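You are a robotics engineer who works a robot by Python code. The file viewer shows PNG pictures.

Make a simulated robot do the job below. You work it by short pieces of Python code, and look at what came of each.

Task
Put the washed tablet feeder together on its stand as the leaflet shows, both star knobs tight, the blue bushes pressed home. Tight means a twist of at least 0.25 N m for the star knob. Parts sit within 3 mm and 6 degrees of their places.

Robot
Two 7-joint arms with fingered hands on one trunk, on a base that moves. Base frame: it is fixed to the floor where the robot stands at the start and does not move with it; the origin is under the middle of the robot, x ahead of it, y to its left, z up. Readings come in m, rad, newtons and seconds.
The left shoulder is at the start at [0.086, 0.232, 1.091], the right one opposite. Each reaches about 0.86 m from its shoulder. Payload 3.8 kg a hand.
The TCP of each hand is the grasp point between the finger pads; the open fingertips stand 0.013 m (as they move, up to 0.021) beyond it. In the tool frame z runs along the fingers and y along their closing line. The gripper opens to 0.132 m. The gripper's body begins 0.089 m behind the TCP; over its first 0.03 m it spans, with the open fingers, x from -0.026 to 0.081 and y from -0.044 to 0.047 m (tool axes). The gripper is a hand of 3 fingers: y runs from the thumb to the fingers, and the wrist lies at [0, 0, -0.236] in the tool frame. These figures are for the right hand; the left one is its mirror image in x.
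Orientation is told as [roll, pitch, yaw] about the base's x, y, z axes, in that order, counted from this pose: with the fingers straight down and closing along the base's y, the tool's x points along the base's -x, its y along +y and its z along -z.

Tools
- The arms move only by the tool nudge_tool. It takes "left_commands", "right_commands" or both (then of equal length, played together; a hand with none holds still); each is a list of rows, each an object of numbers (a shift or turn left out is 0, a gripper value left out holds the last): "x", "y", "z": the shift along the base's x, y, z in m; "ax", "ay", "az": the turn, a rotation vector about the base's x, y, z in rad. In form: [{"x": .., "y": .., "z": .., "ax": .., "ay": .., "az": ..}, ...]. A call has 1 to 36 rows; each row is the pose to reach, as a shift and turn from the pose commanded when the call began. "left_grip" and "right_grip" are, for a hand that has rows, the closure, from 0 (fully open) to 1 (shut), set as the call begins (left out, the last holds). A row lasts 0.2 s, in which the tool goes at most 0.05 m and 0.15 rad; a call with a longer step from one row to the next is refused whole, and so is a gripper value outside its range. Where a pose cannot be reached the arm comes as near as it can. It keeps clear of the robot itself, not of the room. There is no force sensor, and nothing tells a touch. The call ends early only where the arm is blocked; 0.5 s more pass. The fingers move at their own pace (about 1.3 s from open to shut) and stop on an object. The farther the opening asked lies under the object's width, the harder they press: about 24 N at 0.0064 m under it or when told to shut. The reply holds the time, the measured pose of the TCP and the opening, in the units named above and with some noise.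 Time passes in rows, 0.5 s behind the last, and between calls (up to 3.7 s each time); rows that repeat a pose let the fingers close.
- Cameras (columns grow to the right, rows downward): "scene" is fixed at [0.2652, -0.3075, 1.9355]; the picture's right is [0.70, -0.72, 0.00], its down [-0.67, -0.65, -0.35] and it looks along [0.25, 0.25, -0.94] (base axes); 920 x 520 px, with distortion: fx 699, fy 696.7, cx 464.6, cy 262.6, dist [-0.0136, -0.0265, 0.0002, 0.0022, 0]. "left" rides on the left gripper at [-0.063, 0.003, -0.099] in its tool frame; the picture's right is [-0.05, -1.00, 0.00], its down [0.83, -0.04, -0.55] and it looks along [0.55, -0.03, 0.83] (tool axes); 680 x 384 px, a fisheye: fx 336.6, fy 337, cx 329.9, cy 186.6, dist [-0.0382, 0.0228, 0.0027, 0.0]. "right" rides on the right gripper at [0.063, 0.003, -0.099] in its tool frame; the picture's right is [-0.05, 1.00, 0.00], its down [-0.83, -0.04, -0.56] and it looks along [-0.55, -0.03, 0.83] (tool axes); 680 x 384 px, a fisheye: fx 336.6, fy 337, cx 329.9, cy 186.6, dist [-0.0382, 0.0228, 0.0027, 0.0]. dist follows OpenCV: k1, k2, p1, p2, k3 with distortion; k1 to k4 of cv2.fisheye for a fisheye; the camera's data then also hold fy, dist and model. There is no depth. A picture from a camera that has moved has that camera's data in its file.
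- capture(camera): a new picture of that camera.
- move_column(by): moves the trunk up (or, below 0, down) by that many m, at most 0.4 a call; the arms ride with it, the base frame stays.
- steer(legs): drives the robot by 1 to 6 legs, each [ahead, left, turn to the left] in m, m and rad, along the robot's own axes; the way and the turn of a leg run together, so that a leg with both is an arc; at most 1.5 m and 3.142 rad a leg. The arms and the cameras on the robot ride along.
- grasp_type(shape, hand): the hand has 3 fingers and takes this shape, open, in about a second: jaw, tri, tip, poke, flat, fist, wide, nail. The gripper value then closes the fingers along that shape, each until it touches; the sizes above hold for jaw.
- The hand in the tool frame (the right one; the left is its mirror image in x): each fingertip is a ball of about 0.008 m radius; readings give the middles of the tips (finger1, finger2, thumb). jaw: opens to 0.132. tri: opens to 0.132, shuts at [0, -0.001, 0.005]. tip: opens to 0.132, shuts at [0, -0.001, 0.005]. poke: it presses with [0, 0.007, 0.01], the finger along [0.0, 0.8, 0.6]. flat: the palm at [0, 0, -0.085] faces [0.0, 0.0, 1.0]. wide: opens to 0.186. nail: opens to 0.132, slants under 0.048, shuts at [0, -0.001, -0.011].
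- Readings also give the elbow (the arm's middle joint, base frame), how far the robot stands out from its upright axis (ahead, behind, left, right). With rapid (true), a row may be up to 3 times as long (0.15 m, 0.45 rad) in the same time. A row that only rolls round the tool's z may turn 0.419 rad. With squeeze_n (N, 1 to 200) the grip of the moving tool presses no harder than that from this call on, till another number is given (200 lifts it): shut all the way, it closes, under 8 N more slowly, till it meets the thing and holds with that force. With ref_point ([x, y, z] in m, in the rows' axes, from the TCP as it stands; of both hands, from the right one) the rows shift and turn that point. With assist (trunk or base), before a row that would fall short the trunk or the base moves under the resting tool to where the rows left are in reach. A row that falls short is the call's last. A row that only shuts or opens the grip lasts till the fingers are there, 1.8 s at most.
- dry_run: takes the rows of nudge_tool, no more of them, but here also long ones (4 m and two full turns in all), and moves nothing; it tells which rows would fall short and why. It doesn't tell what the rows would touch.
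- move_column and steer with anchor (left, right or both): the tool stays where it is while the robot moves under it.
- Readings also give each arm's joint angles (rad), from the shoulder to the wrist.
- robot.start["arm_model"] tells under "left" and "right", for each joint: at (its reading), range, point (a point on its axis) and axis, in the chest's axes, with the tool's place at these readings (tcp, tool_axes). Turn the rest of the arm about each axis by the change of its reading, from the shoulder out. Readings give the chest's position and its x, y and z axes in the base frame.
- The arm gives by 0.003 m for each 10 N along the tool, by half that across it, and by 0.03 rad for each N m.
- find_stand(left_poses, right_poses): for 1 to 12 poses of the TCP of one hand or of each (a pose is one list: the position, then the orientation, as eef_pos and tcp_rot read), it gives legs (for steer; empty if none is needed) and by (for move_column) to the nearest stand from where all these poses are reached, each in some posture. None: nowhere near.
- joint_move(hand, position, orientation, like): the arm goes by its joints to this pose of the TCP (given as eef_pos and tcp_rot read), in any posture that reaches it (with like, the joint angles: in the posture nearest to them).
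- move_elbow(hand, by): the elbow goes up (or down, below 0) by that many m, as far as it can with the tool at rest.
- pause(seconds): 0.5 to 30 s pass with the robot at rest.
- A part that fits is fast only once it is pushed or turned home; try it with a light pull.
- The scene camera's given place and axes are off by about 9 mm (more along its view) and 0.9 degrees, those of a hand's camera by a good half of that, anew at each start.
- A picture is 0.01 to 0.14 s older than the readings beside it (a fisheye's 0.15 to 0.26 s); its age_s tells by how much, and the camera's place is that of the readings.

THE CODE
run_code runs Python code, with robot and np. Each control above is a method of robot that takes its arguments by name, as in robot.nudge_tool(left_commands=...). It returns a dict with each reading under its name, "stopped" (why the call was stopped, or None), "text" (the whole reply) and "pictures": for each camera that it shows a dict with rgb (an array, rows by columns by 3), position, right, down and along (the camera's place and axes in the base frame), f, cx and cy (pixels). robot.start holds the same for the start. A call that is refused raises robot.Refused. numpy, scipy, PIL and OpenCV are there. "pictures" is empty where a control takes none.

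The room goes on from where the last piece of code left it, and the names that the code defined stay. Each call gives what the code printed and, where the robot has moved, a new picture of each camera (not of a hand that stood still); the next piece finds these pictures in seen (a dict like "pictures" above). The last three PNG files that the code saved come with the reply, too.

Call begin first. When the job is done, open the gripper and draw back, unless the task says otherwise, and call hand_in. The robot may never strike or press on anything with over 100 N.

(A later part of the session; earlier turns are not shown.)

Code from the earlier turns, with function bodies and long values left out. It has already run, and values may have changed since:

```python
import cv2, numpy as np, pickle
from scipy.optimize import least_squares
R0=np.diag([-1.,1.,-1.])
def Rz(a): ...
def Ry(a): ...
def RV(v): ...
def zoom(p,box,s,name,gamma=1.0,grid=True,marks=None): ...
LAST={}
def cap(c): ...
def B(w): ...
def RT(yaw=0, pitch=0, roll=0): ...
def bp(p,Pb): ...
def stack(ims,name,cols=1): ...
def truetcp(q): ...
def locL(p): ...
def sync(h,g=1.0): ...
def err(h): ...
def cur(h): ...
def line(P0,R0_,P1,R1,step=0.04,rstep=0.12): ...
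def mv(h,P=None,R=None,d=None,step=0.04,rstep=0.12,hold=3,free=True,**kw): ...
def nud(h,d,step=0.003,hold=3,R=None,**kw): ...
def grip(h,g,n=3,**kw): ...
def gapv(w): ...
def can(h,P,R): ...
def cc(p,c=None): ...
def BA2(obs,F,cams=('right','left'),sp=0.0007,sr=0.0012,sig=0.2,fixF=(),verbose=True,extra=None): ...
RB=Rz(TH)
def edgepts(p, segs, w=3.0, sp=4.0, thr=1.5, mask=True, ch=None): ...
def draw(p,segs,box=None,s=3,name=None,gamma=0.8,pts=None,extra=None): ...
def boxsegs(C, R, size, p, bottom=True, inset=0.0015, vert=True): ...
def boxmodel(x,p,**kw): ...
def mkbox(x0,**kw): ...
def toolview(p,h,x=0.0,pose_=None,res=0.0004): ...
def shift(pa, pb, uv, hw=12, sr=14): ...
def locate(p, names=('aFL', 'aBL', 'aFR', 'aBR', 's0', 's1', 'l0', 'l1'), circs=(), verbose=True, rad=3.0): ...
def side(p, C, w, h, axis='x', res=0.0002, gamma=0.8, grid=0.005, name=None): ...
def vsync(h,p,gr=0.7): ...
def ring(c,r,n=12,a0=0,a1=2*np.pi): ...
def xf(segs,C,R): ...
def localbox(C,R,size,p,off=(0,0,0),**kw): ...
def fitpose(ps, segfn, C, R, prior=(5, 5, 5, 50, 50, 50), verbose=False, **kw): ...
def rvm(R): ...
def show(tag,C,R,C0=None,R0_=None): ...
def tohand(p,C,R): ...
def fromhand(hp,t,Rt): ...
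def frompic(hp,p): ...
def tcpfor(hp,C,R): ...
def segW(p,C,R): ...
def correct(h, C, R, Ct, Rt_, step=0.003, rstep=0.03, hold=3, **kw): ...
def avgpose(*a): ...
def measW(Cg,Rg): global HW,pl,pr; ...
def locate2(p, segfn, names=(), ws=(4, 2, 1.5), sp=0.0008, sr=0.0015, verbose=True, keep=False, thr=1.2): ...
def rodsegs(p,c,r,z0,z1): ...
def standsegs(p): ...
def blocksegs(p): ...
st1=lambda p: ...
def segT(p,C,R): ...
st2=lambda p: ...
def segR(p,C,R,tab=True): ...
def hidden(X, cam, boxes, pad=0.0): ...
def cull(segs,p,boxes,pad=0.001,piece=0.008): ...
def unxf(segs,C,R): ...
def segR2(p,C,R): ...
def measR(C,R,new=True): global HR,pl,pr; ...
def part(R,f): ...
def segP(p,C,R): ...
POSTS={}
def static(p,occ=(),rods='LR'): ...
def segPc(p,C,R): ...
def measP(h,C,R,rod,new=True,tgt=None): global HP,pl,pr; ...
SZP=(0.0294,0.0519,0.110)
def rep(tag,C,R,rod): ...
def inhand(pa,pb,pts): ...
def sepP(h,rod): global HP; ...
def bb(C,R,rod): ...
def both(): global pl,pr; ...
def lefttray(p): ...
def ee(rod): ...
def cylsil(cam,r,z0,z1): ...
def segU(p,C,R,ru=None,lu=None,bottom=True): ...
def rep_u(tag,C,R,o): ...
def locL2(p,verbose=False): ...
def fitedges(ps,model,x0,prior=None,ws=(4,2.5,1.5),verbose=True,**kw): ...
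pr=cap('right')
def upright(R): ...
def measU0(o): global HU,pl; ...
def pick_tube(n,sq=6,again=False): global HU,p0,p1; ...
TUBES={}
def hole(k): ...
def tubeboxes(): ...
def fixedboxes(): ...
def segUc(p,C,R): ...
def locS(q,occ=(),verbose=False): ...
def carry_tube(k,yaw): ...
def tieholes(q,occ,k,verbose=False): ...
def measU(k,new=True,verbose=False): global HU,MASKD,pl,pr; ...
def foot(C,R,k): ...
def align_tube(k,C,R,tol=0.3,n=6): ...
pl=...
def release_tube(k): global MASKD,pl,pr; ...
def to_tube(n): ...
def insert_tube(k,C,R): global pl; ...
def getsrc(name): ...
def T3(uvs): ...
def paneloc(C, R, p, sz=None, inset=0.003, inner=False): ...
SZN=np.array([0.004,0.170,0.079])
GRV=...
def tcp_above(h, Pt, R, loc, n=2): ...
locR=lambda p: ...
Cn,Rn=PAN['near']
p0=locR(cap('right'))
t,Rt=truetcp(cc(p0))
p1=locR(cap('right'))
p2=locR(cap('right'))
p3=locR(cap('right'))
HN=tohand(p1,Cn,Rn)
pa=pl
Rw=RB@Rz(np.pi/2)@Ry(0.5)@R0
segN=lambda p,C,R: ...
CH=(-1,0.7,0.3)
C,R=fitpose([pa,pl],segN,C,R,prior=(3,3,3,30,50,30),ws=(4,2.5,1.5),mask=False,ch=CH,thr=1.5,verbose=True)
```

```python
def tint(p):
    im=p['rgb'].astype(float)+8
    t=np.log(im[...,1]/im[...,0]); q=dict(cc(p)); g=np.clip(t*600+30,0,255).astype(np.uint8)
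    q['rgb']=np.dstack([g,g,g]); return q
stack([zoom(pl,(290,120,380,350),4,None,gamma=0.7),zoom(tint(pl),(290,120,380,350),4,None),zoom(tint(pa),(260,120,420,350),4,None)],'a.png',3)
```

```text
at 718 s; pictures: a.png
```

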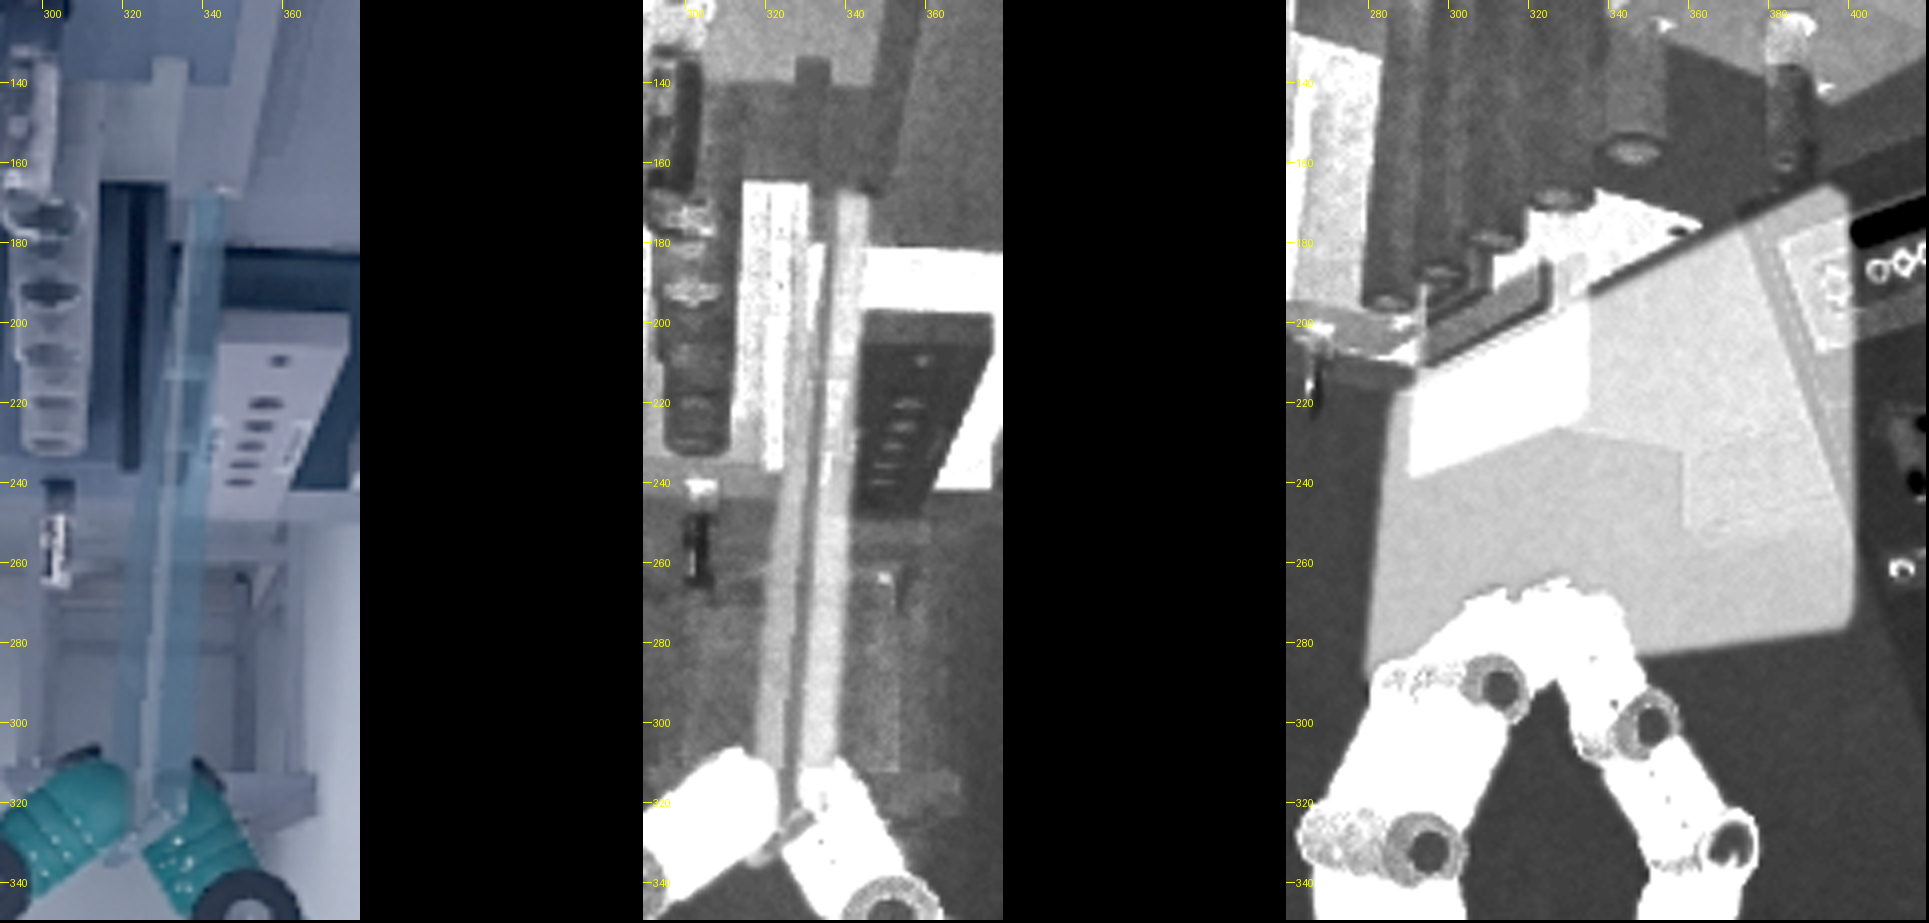

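```python
code='''
def tint(p):
    im=p['rgb'].astype(float)+8
    t=np.log(im[...,1]/im[...,0]); q=dict(cc(p)); g=np.clip(t*500+30,0,255).astype(np.uint8)
    q['rgb']=np.dstack([g,g,g]); 
    im=p['rgb'].astype(float); q['teal']=cv2.dilate(((im[...,1]>1.75*im[...,0]+4)&(im[...,1]>0.86*im[...,2])).astype(np.uint8),np.ones((9,9),np.uint8))
    return q
def fitpane(ps,C,R,prior=(3,3,3,30,50,30),ws=(3,2,1.5),occ=(),verbose=True,own=()):
    qs=[tint(p) for p in ps]; loc={}
    for q in qs:
        L=[]
        for a,b in unxf(cull(xf(paneloc(C,R,q,inset=0.004),C,R),q,list(occ),pad=0.0005),C,R) if len(occ) else paneloc(C,R,q,inset=0.004):
            n=max(1,int(np.linalg.norm(b-a)/0.008)); X=a+(b-a)*np.linspace(0,1,n+1)[:,None]
            uv=bp(q,C+X@R.T); ok=np.array([0<=u<680 and 0<=v<384 and not q['teal'][int(v),int(u)] for u,v in uv])
            for i in range(n):
                if ok[i] and ok[i+1]: 
                    m=(X[i]+X[i+1])/2; d=np.array([0,0,-SZN[2]/2])-m; L.append((X[i],X[i+1],d/np.linalg.norm(d)))
        loc[q['id']]=L
    def m(x,p):
        C1=C+x[:3]/1000; R1=RV(x[3:]/1000)@R
        return [(C1+R1@a,C1+R1@b,(R1@d,1)) for a,b,d in loc[p['id']]]
    x=fitedges(qs,m,np.zeros(6),prior=prior,ws=ws,mask=False,thr=4,sp=3.0,verbose=verbose)
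    return C+x[:3]/1000,RV(x[3:]/1000)@R
def panerep(C,R,which):
    gl,gr=GRV[which]; 
    for nm,s,g in(('L',1,gl),('R',-1,gr)):
        b=C+R@np.array([0,s*0.085,-SZN[2]]); t=C+R@np.array([0,s*0.085,0])
        print('  ',nm,'bottom dx %.2f'%((b[0]-g[0])*1000),'clear y %.2f'%(s*(g[1]-b[1])*1000),'dz %.2f'%((b[2]-0.9242)*1000),'| top dx %.2f'%((t[0]-g[0])*1000))
'''
open('lib23.py','w').write(code); exec(code)
obs=[(pl,(0,.085,-.079),(341.5,167)),(pl,(0,.085,0),(333.5,321)),(pl,(0,-.085,0),(319,335.5)),(pa,(0.002,.085,-.079),(400,167)),(pa,(0.002,.085,0),(401.5,276)),(pa,(-0.002,-.085,0),(279,290)),(pa,(-.002,-.085,-.079),(286,218))]
C0,R0_=frompic(HN,pr)
f=lambda x:np.r_[np.concatenate([bp(p,C0+x[:3]/1000+RV(x[3:]/1000)@R0_@np.array(a))[0]-u for p,a,u in obs]),x[:3]/5]
s=least_squares(f,np.zeros(6)); print(s.x.round(1),s.fun.round(1))
C,R=C0+s.x[:3]/1000,RV(s.x[3:]/1000)@R0_
C,R=fitpane([pa,pl],C,R); show('pane',C,R); panerep(C,R,'back')
stack([draw(q,xf(paneloc(C,R,q),C,R),s=4,gamma=0.7,pts=E) for q,E in zip((pa,pl),fitedges.E)],'a.png',2)
```

```text
[  0.6  -1.4   1.4  -9.  -39.4 -13.6] [ 0.6 -0.8  0.1  0.8 -0.3  0.1 -0.7 -0.8 -0.4  0.3  0.4 -0.4 -0.1  0.5  0.1 -0.3  0.3]
fit [ -0.98   1.02   0.19  -1.97 -10.16  -1.72] sd [0.09 0.11 0.08 1.48 1.61 0.61] n 155 med px 0.26
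pane [ 497.69 -266.41 1021.64] rot [-12.4 -50.6 -22.5]
   L bottom dx 5.21 clear y 3.27 dz 17.54 | top dx 1.23
   R bottom dx 2.74 clear y 0.79 dz 19.56 | top dx -1.24
at 718 s; pictures: a.png
```

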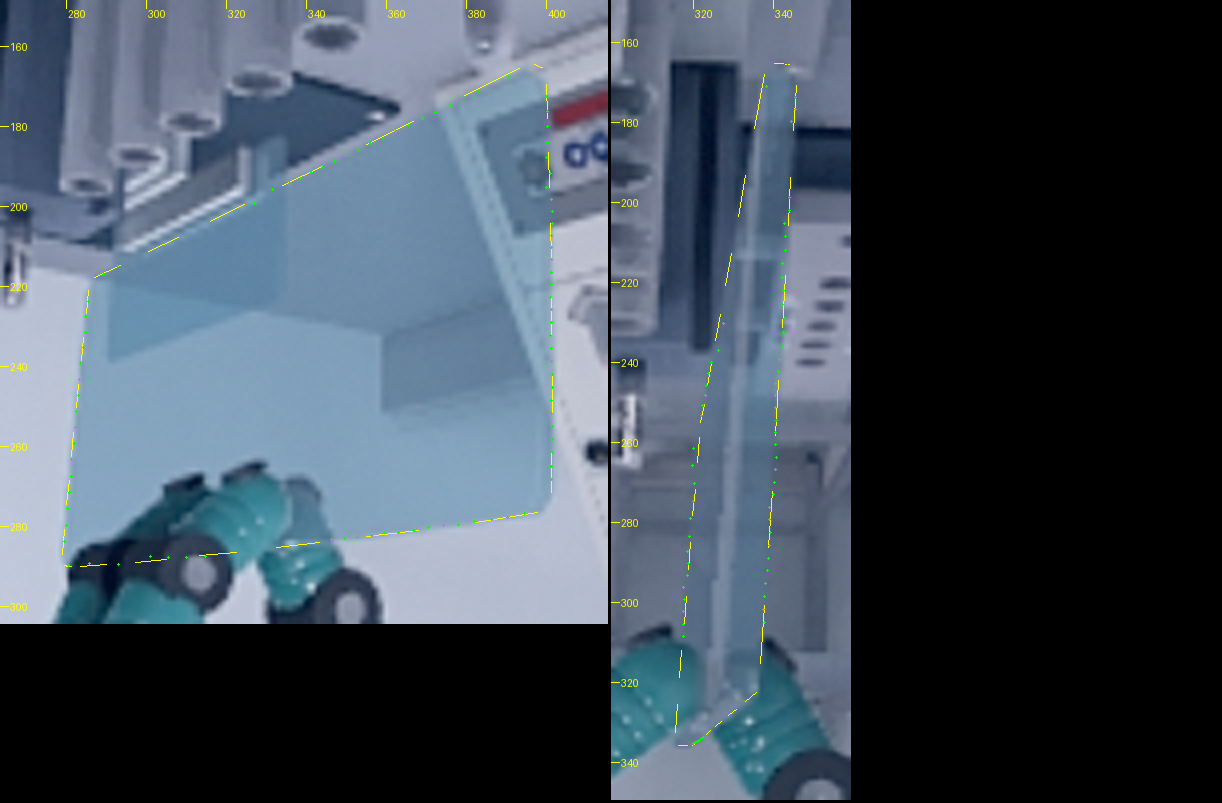

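```python
def panetarget(which,dz):
    gl,gr=GRV[which]; c=(gl+gr)/2; d=gl-gr
    return np.array([c[0],c[1],0.9242+SZN[2]+dz]),Rz(-np.arctan2(d[0],d[1]))
Ct,Rt_=panetarget('back',0.008)
correct('right',C,R,Ct,Rt_,step=0.004,rstep=0.02)
both(); locS(pl,verbose=True)
C,R=fitpane([pl],Ct,Rt_,prior=(3,0.8,0.8,5,50,30)); show('pane',C,R); panerep(C,R,'back')
stack([draw(pl,xf(paneloc(C,R,pl),C,R),box=(290,110,380,330),s=5,gamma=0.7,pts=fitedges.E[0]),zoom(tint(pl),(290,110,380,330),5,None),zoom(pr,(280,0,400,370),3,None,gamma=0.7)],'a.png',3)
```

```text
right cmd [ 497.8 -265.8 1009.3] err [0.4 0.4 0. ] [-2. -1.  3.] gap 0.0 t 719.2
loc 418 n 241 2 [-0.1  0.4  0.  -1.5  0.8 -1. ] med px 0.22
fit [-0.28 -0.67  1.18 -0.81 -0.23  1.75] sd [0.1  0.61 0.35 4.1  1.62 0.83] n 48 med px 0.2
pane [ 497.42 -266.87 1012.38] rot [-0.8 -0.2 -6.3]
   L bottom dx -0.42 clear y 2.74 dz 9.11 | top dx -0.44
   R bottom dx -0.09 clear y 1.27 dz 9.25 | top dx -0.11
at 719 s; pictures: scene, right, a.png
```

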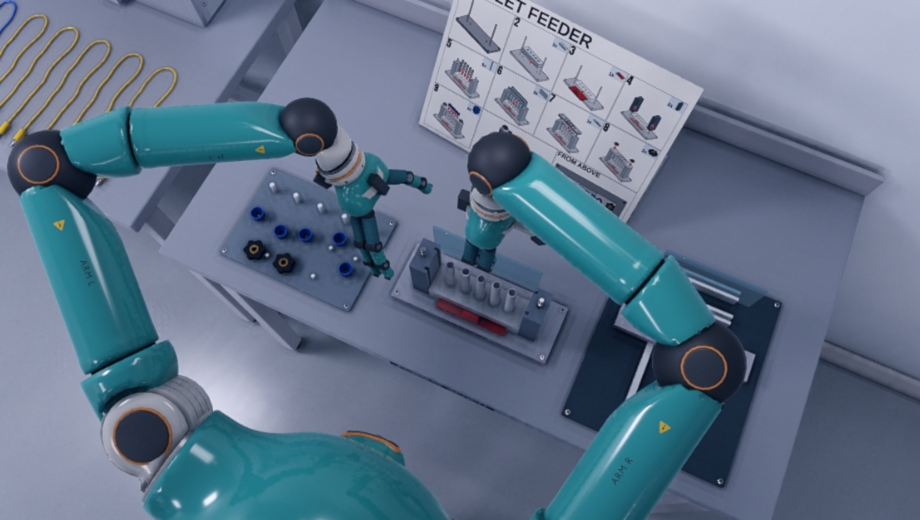

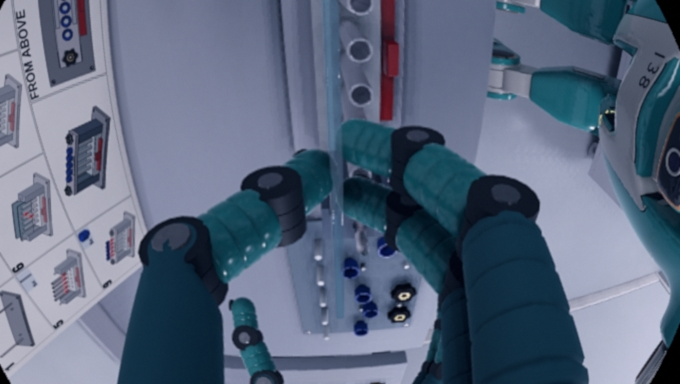

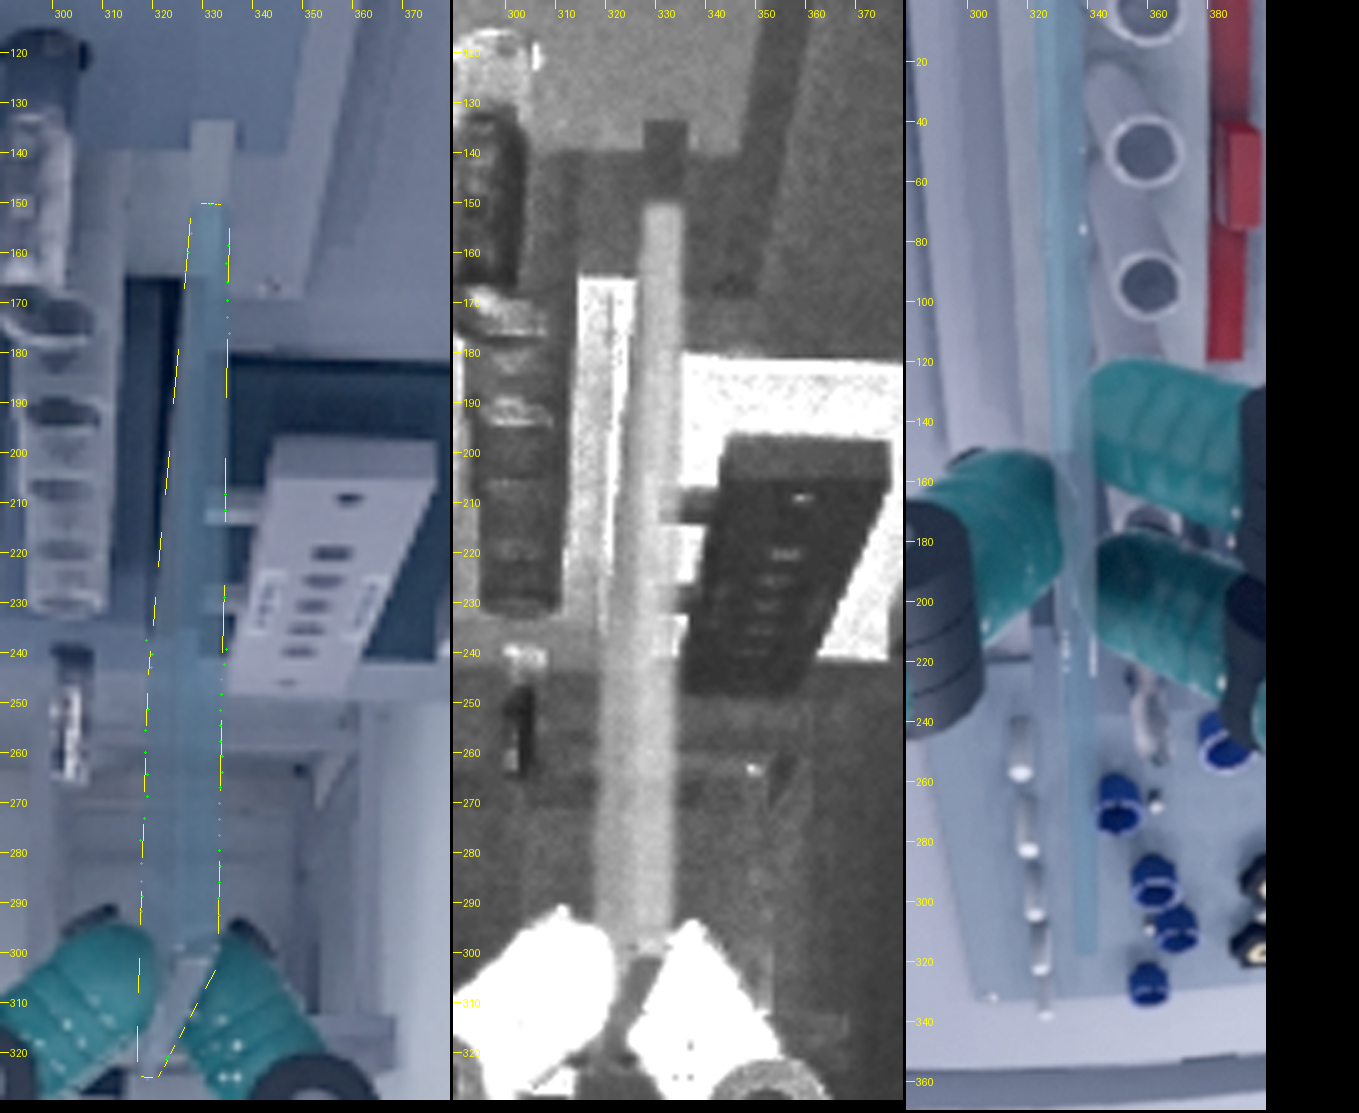

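```python
nud('right',(0.3,0.4,-6.5))
both(); locS(pl,verbose=True)
Ct,Rt_=panetarget('back',0.0025)
C,R=fitpane([pl],Ct,Rt_,prior=(3,0.8,0.8,5,50,30)); show('pane',C,R); panerep(C,R,'back')
stack([draw(pl,xf(paneloc(C,R,pl),C,R),box=(290,110,380,330),s=5,gamma=0.7,pts=fitedges.E[0]),zoom(tint(pl),(290,110,380,330),5,None),zoom(pr,(280,0,400,370),3,None,gamma=0.7)],'a.png',3)
```

```text
right cmd [ 498.1 -265.4 1002.8] err [-0.8  0.5  0. ] [-2. -1.  3.] gap 0.0 t 720.6
loc 420 n 240 2 [-0.1  0.3  0.1 -1.4  0.8 -1.1] med px 0.23
fit [ 0.27  0.24  0.79 -0.83 -2.18  2.03] sd [0.11 0.61 0.38 4.43 1.5  0.91] n 52 med px 0.21
pane [ 497.97 -265.96 1006.49] rot [-0.8 -2.2 -6. ]
   L bottom dx 0.26 clear y 1.83 dz 3.22 | top dx 0.09
   R bottom dx 0.64 clear y 2.18 dz 3.36 | top dx 0.46
at 721 s; pictures: scene, right, a.png
```

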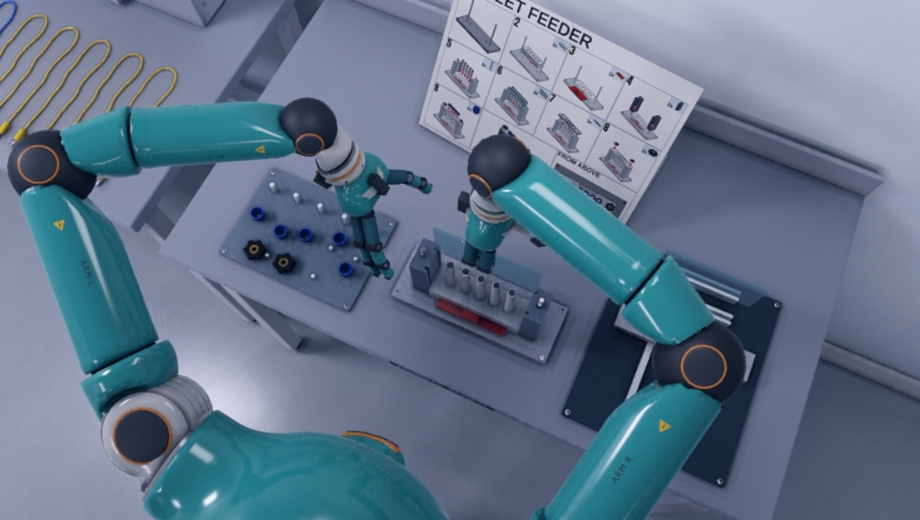

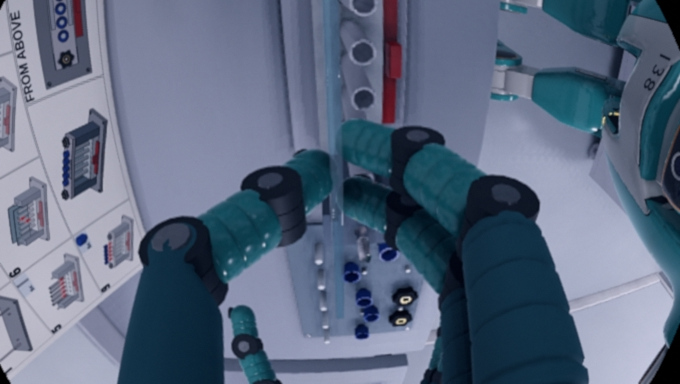

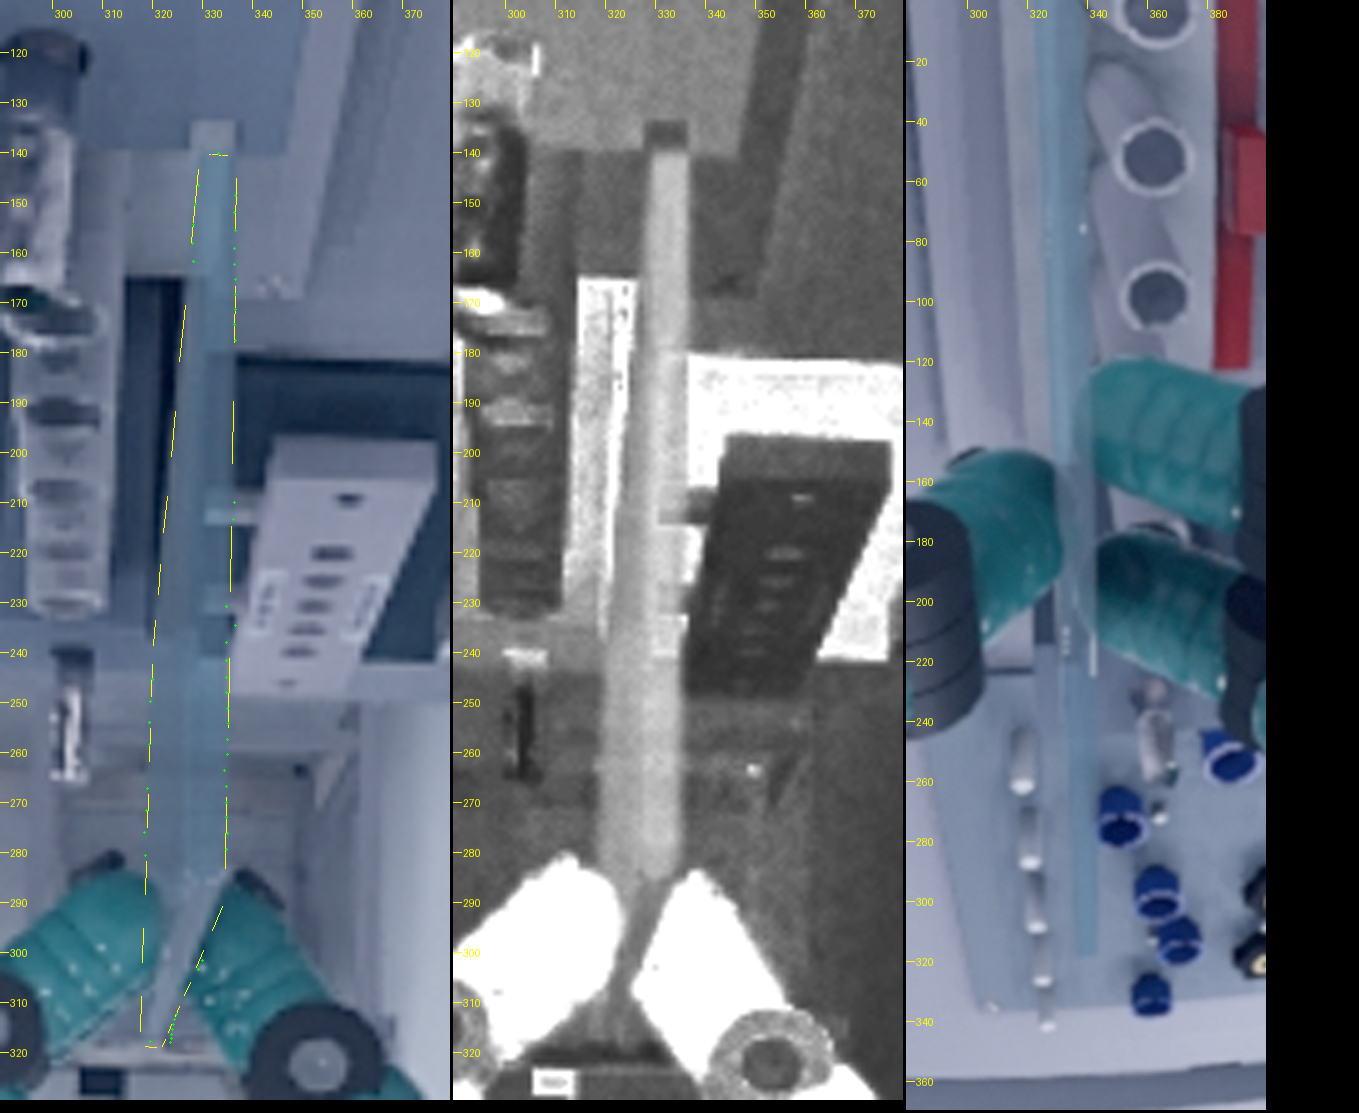

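```python
pr0=pr
t,Rt=cur('right')
nud('right',(-0.4,0,-1),R=Rz(-0.0015)@Rt,hold=2)
nud('right',(0,0,-5.5),step=0.0015)
both(); locS(pl,verbose=True)
Ct,Rt_=panetarget('back',-0.0033)
C,R=fitpane([pl],Ct,Rt_,prior=(3,0.8,2,10,50,30),occ=[(POSTS['L'][0],POSTS['L'][1],SZP)]); show('pane',C,R); panerep(C,R,'back')
stack([draw(pl,xf(paneloc(C,R,pl),C,R),box=(290,110,380,330),s=5,gamma=0.7,pts=fitedges.E[0]),zoom(tint(pl),(290,110,380,330),5,None),zoom(pr0,(300,0,380,370),3,None,gamma=0.7),zoom(pr,(300,0,380,370),3,None,gamma=0.7)],'a.png',4)
```

```text
right cmd [ 497.7 -265.4 1001.8] err [1.1 0.9 0. ] [-2. -1.  5.] gap 0.0 t 721.3
right cmd [ 497.7 -265.4  996.3] err [-0.1  0.9  0. ] [-4. -1.  5.] gap 0.0 t 722.8
loc 422 n 237 2 [-0.1  0.3  0.  -1.4  0.7 -1.2] med px 0.22
fit [ 0.5  -0.25  0.86  9.    9.11  5.64] sd [0.09 0.78 0.4  4.99 1.43 0.83] n 48 med px 0.12
pane [ 498.2  -266.45 1000.76] rot [ 9.   9.1 -2.4]
   L bottom dx -0.71 clear y 1.54 dz -1.67 | top dx 0.01
   R bottom dx 0.27 clear y 2.46 dz -3.19 | top dx 1.00
at 723 s; pictures: scene, right, a.png
```

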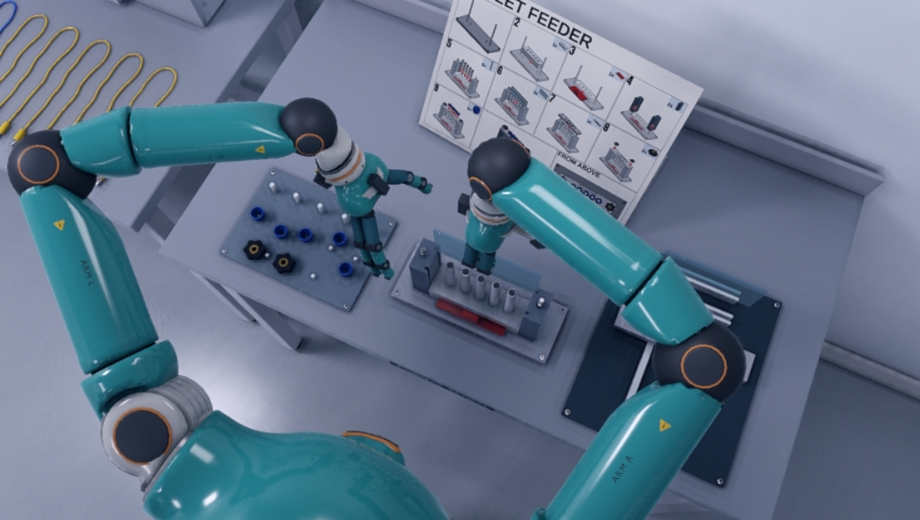

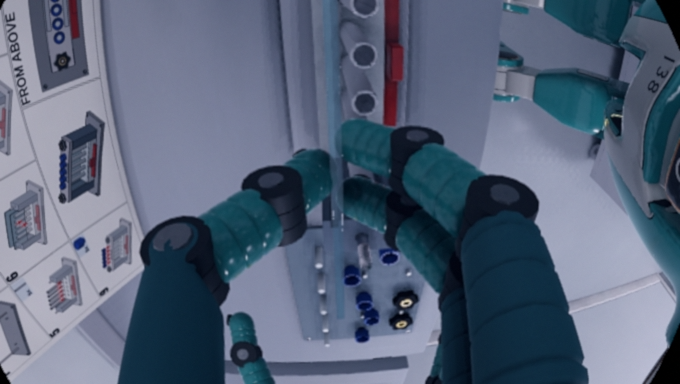

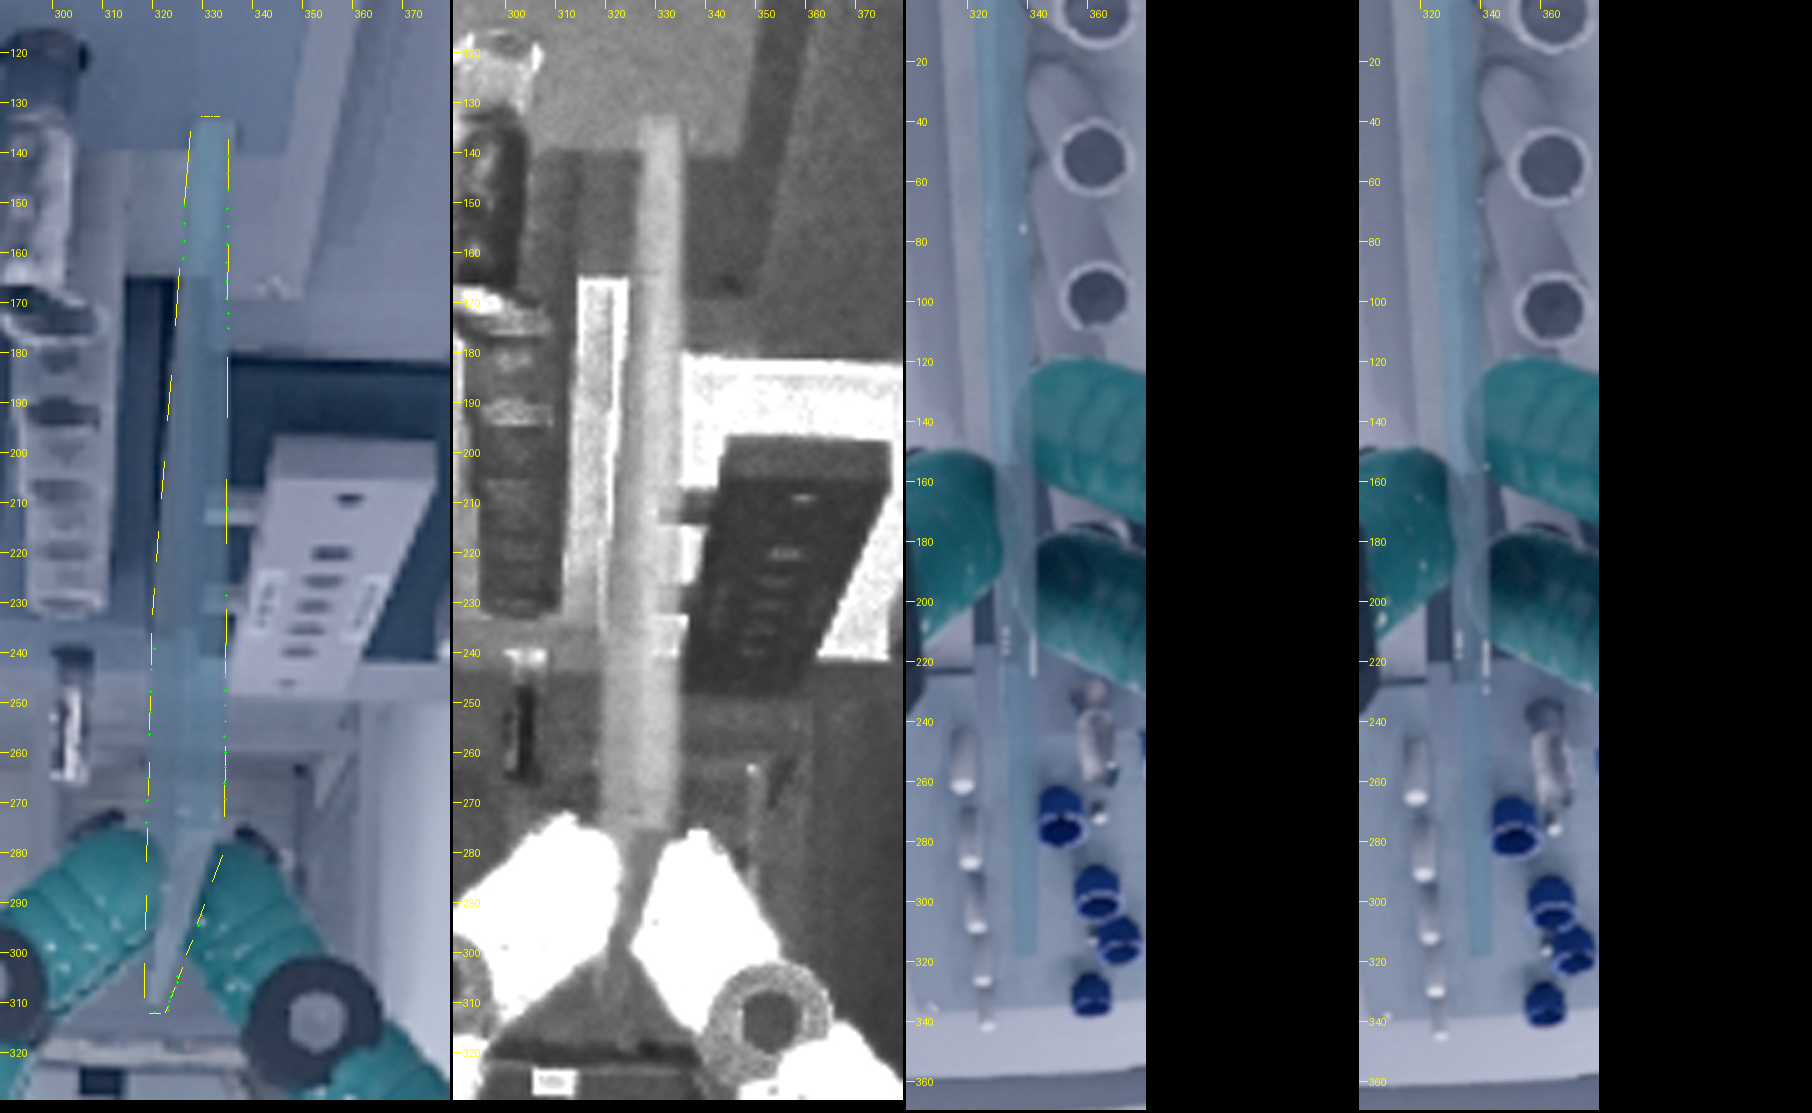

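```python
pr1=pr
nud('right',(0,0,-7),step=0.002)
both(); locS(pl,verbose=True)
Ct,Rt_=panetarget('back',-0.0095)
C,R=fitpane([pl],Ct,Rt_,prior=(3,0.8,2,10,50,30),occ=[(POSTS['L'][0],POSTS['L'][1],SZP)]); show('pane',C,R); panerep(C,R,'back')
stack([draw(pl,xf(paneloc(C,R,pl),C,R),box=(290,110,380,330),s=5,gamma=0.7,pts=fitedges.E[0]),zoom(tint(pl),(290,110,380,330),5,None),zoom(tint(pr0),(300,0,380,370),3,None),zoom(tint(pr),(300,0,380,370),3,None)],'a.png',4)
```

```text
right cmd [ 497.7 -265.4  989.3] err [ 0.5  0.3 -2.2] [-4. -1.  5.] gap 0.0 t 724.3
loc 424 n 237 2 [-0.1  0.3  0.1 -1.5  0.7 -1.1] med px 0.22
fit [ 0.45  0.19 -1.23  4.3   0.86  5.5 ] sd [0.1  0.78 0.68 7.89 1.65 0.92] n 45 med px 0.17
pane [ 498.15 -266.01  992.47] rot [ 4.3  0.9 -2.5]
   L bottom dx -0.10 clear y 1.47 dz -10.36 | top dx -0.03
   R bottom dx 0.86 clear y 2.53 dz -11.09 | top dx 0.93
at 724 s; pictures: scene, right, a.png
```

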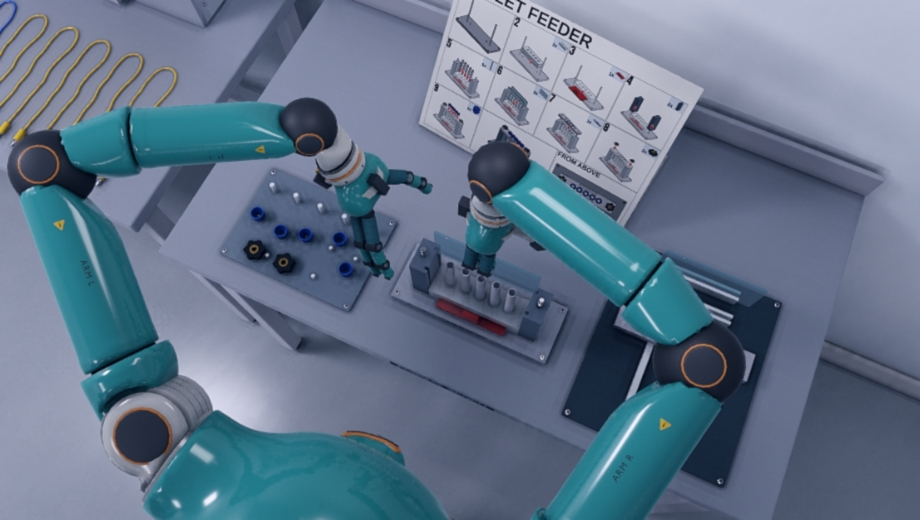

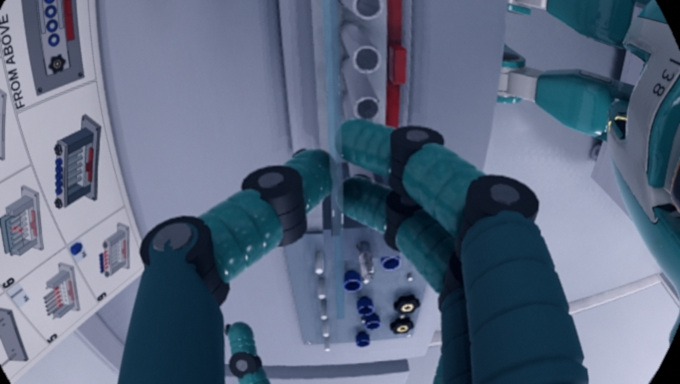

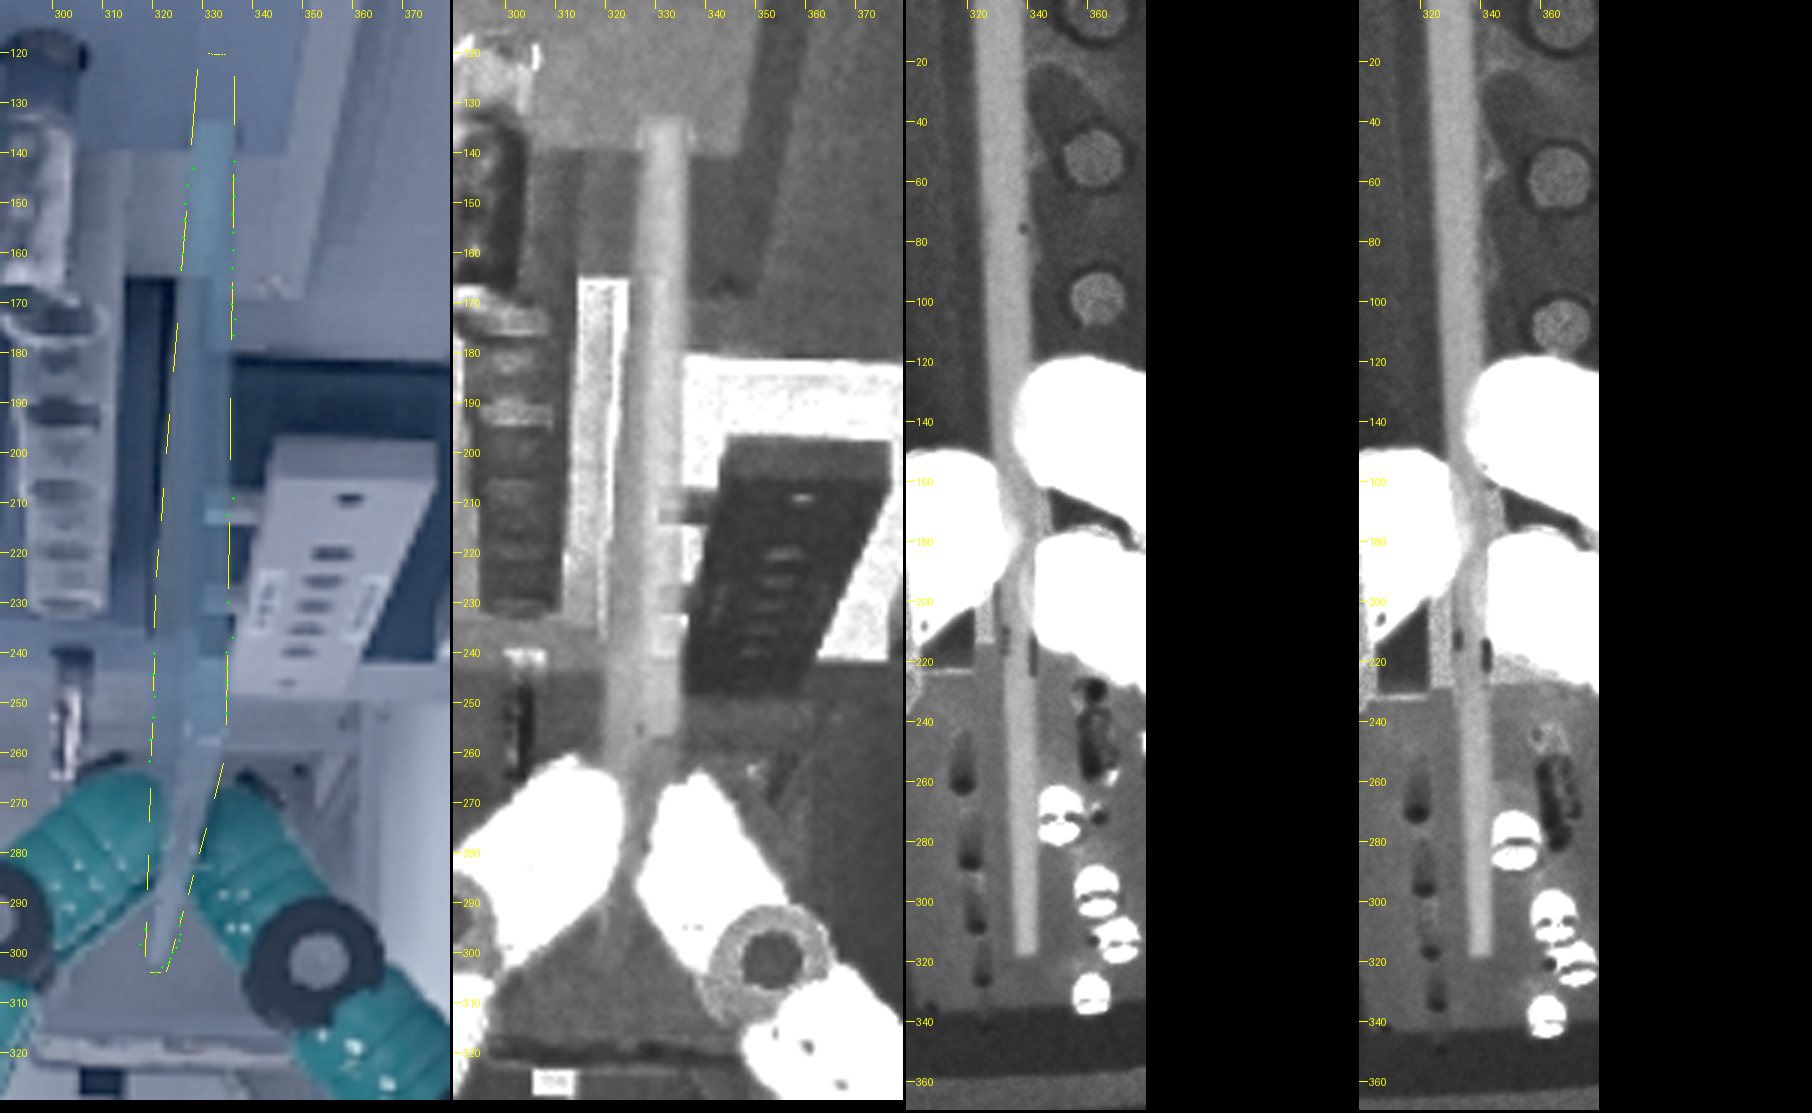

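```python
t,Rt=cur('right')
nud('right',(-0.3,0,-22),R=Rz(-0.003)@Rt,step=0.004)
both(); pr1=pr
nud('right',(0,0,-20),step=0.004)
both(); locS(pl,verbose=True)
Ct,Rt_=panetarget('back',-0.0525)
C,R=fitpane([pl],Ct,Rt_,prior=(3,0.8,2,10,50,30),occ=[(POSTS['L'][0],POSTS['L'][1],SZP)]); show('pane',C,R); panerep(C,R,'back')
stack([draw(pl,xf(paneloc(C,R,pl),C,R),box=(260,110,380,330),s=5,gamma=0.7,pts=fitedges.E[0]),zoom(tint(pr0),(300,0,380,370),3,None),zoom(tint(pr1),(300,0,380,370),3,None),zoom(tint(pr),(300,0,380,370),3,None)],'a.png',4)
```

```text
right cmd [ 497.4 -265.4  967.3] err [ 1.2  0.2 -1.1] [-3. -1. -1.] gap 0.0 t 726.2
right cmd [ 497.4 -265.4  947.3] err [ 0.2 -0.  -0.2] [-3. -1. -1.] gap 0.0 t 727.9
loc 428 n 220 2 [-0.1  0.3  0.1 -1.3  0.8 -1.2] med px 0.24
fit [-0.04 -0.03  1.17 -5.88  0.78 -2.95] sd [0.12 0.8  0.84 8.89 3.76 1.16] n 25 med px 0.16
pane [ 497.66 -266.23  951.87] rot [ -5.9   0.8 -11. ]
   L bottom dx 0.13 clear y 2.50 dz -51.83 | top dx 0.19
   R bottom dx -0.34 clear y 1.52 dz -50.83 | top dx -0.27
at 728 s; pictures: scene, right
```

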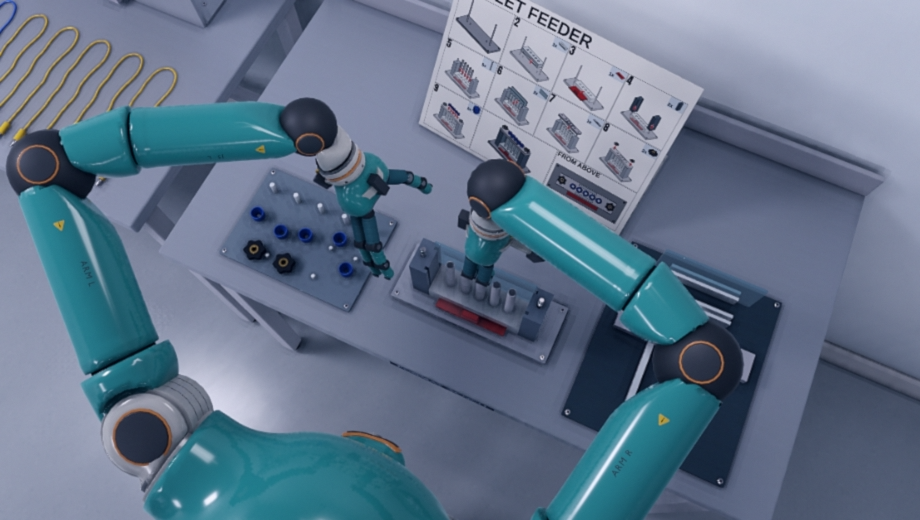

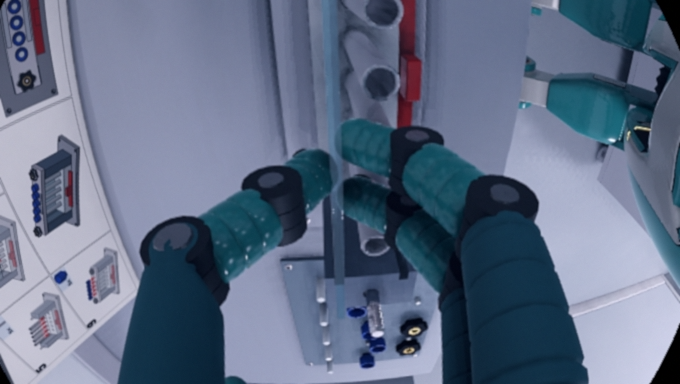

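```python
locS(pr,verbose=True); t,Rt=truetcp(cc(pr)); print('TCP',(t*1000).round(1))
tips=np.array([t+RB.T@Rt@np.array(a) for a in LAST['right_fingertips']]); print((tips*1000).round(1))
print({k:(np.array(v[0])*1000).round(1) for k,v in TUBES.items()} if isinstance(TUBES,dict) else TUBES)
stack([zoom(pl,(240,110,400,300),5,None,gamma=0.7,marks=bp(pl,tips)),zoom(tint(pr0),(300,0,380,370),3,None),zoom(tint(pr1),(300,0,380,370),3,None),zoom(tint(pr),(300,0,380,370),3,None)],'b.png',4)
```

```text
loc 429 n 130 2 [ 0.2 -0.6 -0.8 -0.  -0.1  0.9] med px 0.19
TCP [ 497.5 -264.7  947.4]
[[ 490.4 -276.8  942.5]
 [ 490.6 -252.9  942.4]
 [ 505.5 -264.4  943.5]]
{0: np.float64(479.5), 1: np.float64(480.2), 2: np.float64(480.0), 3: np.float64(480.7), 4: np.float64(480.1)}
at 728 s; pictures: none, as the robot has not moved
```

```python
zoom(pl,(240,110,400,300),5,'a.png',gamma=0.7,marks=bp(pl,tips))
stack([zoom(tint(pr0),(300,0,380,370),3,None),zoom(tint(pr1),(300,0,380,370),3,None),zoom(tint(pr),(300,0,380,370),3,None)],'b.png',3)
print(TUBES)
```

```text
{0: array([ 0.4795, -0.3179,  0.9302]), 1: array([ 0.4802, -0.2921,  0.9303]), 2: array([ 0.48  , -0.2665,  0.9304]), 3: array([ 0.4807, -0.2403,  0.9304]), 4: array([ 0.4801, -0.2141,  0.9304])}
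at 728 s; pictures: a.png, b.png
```

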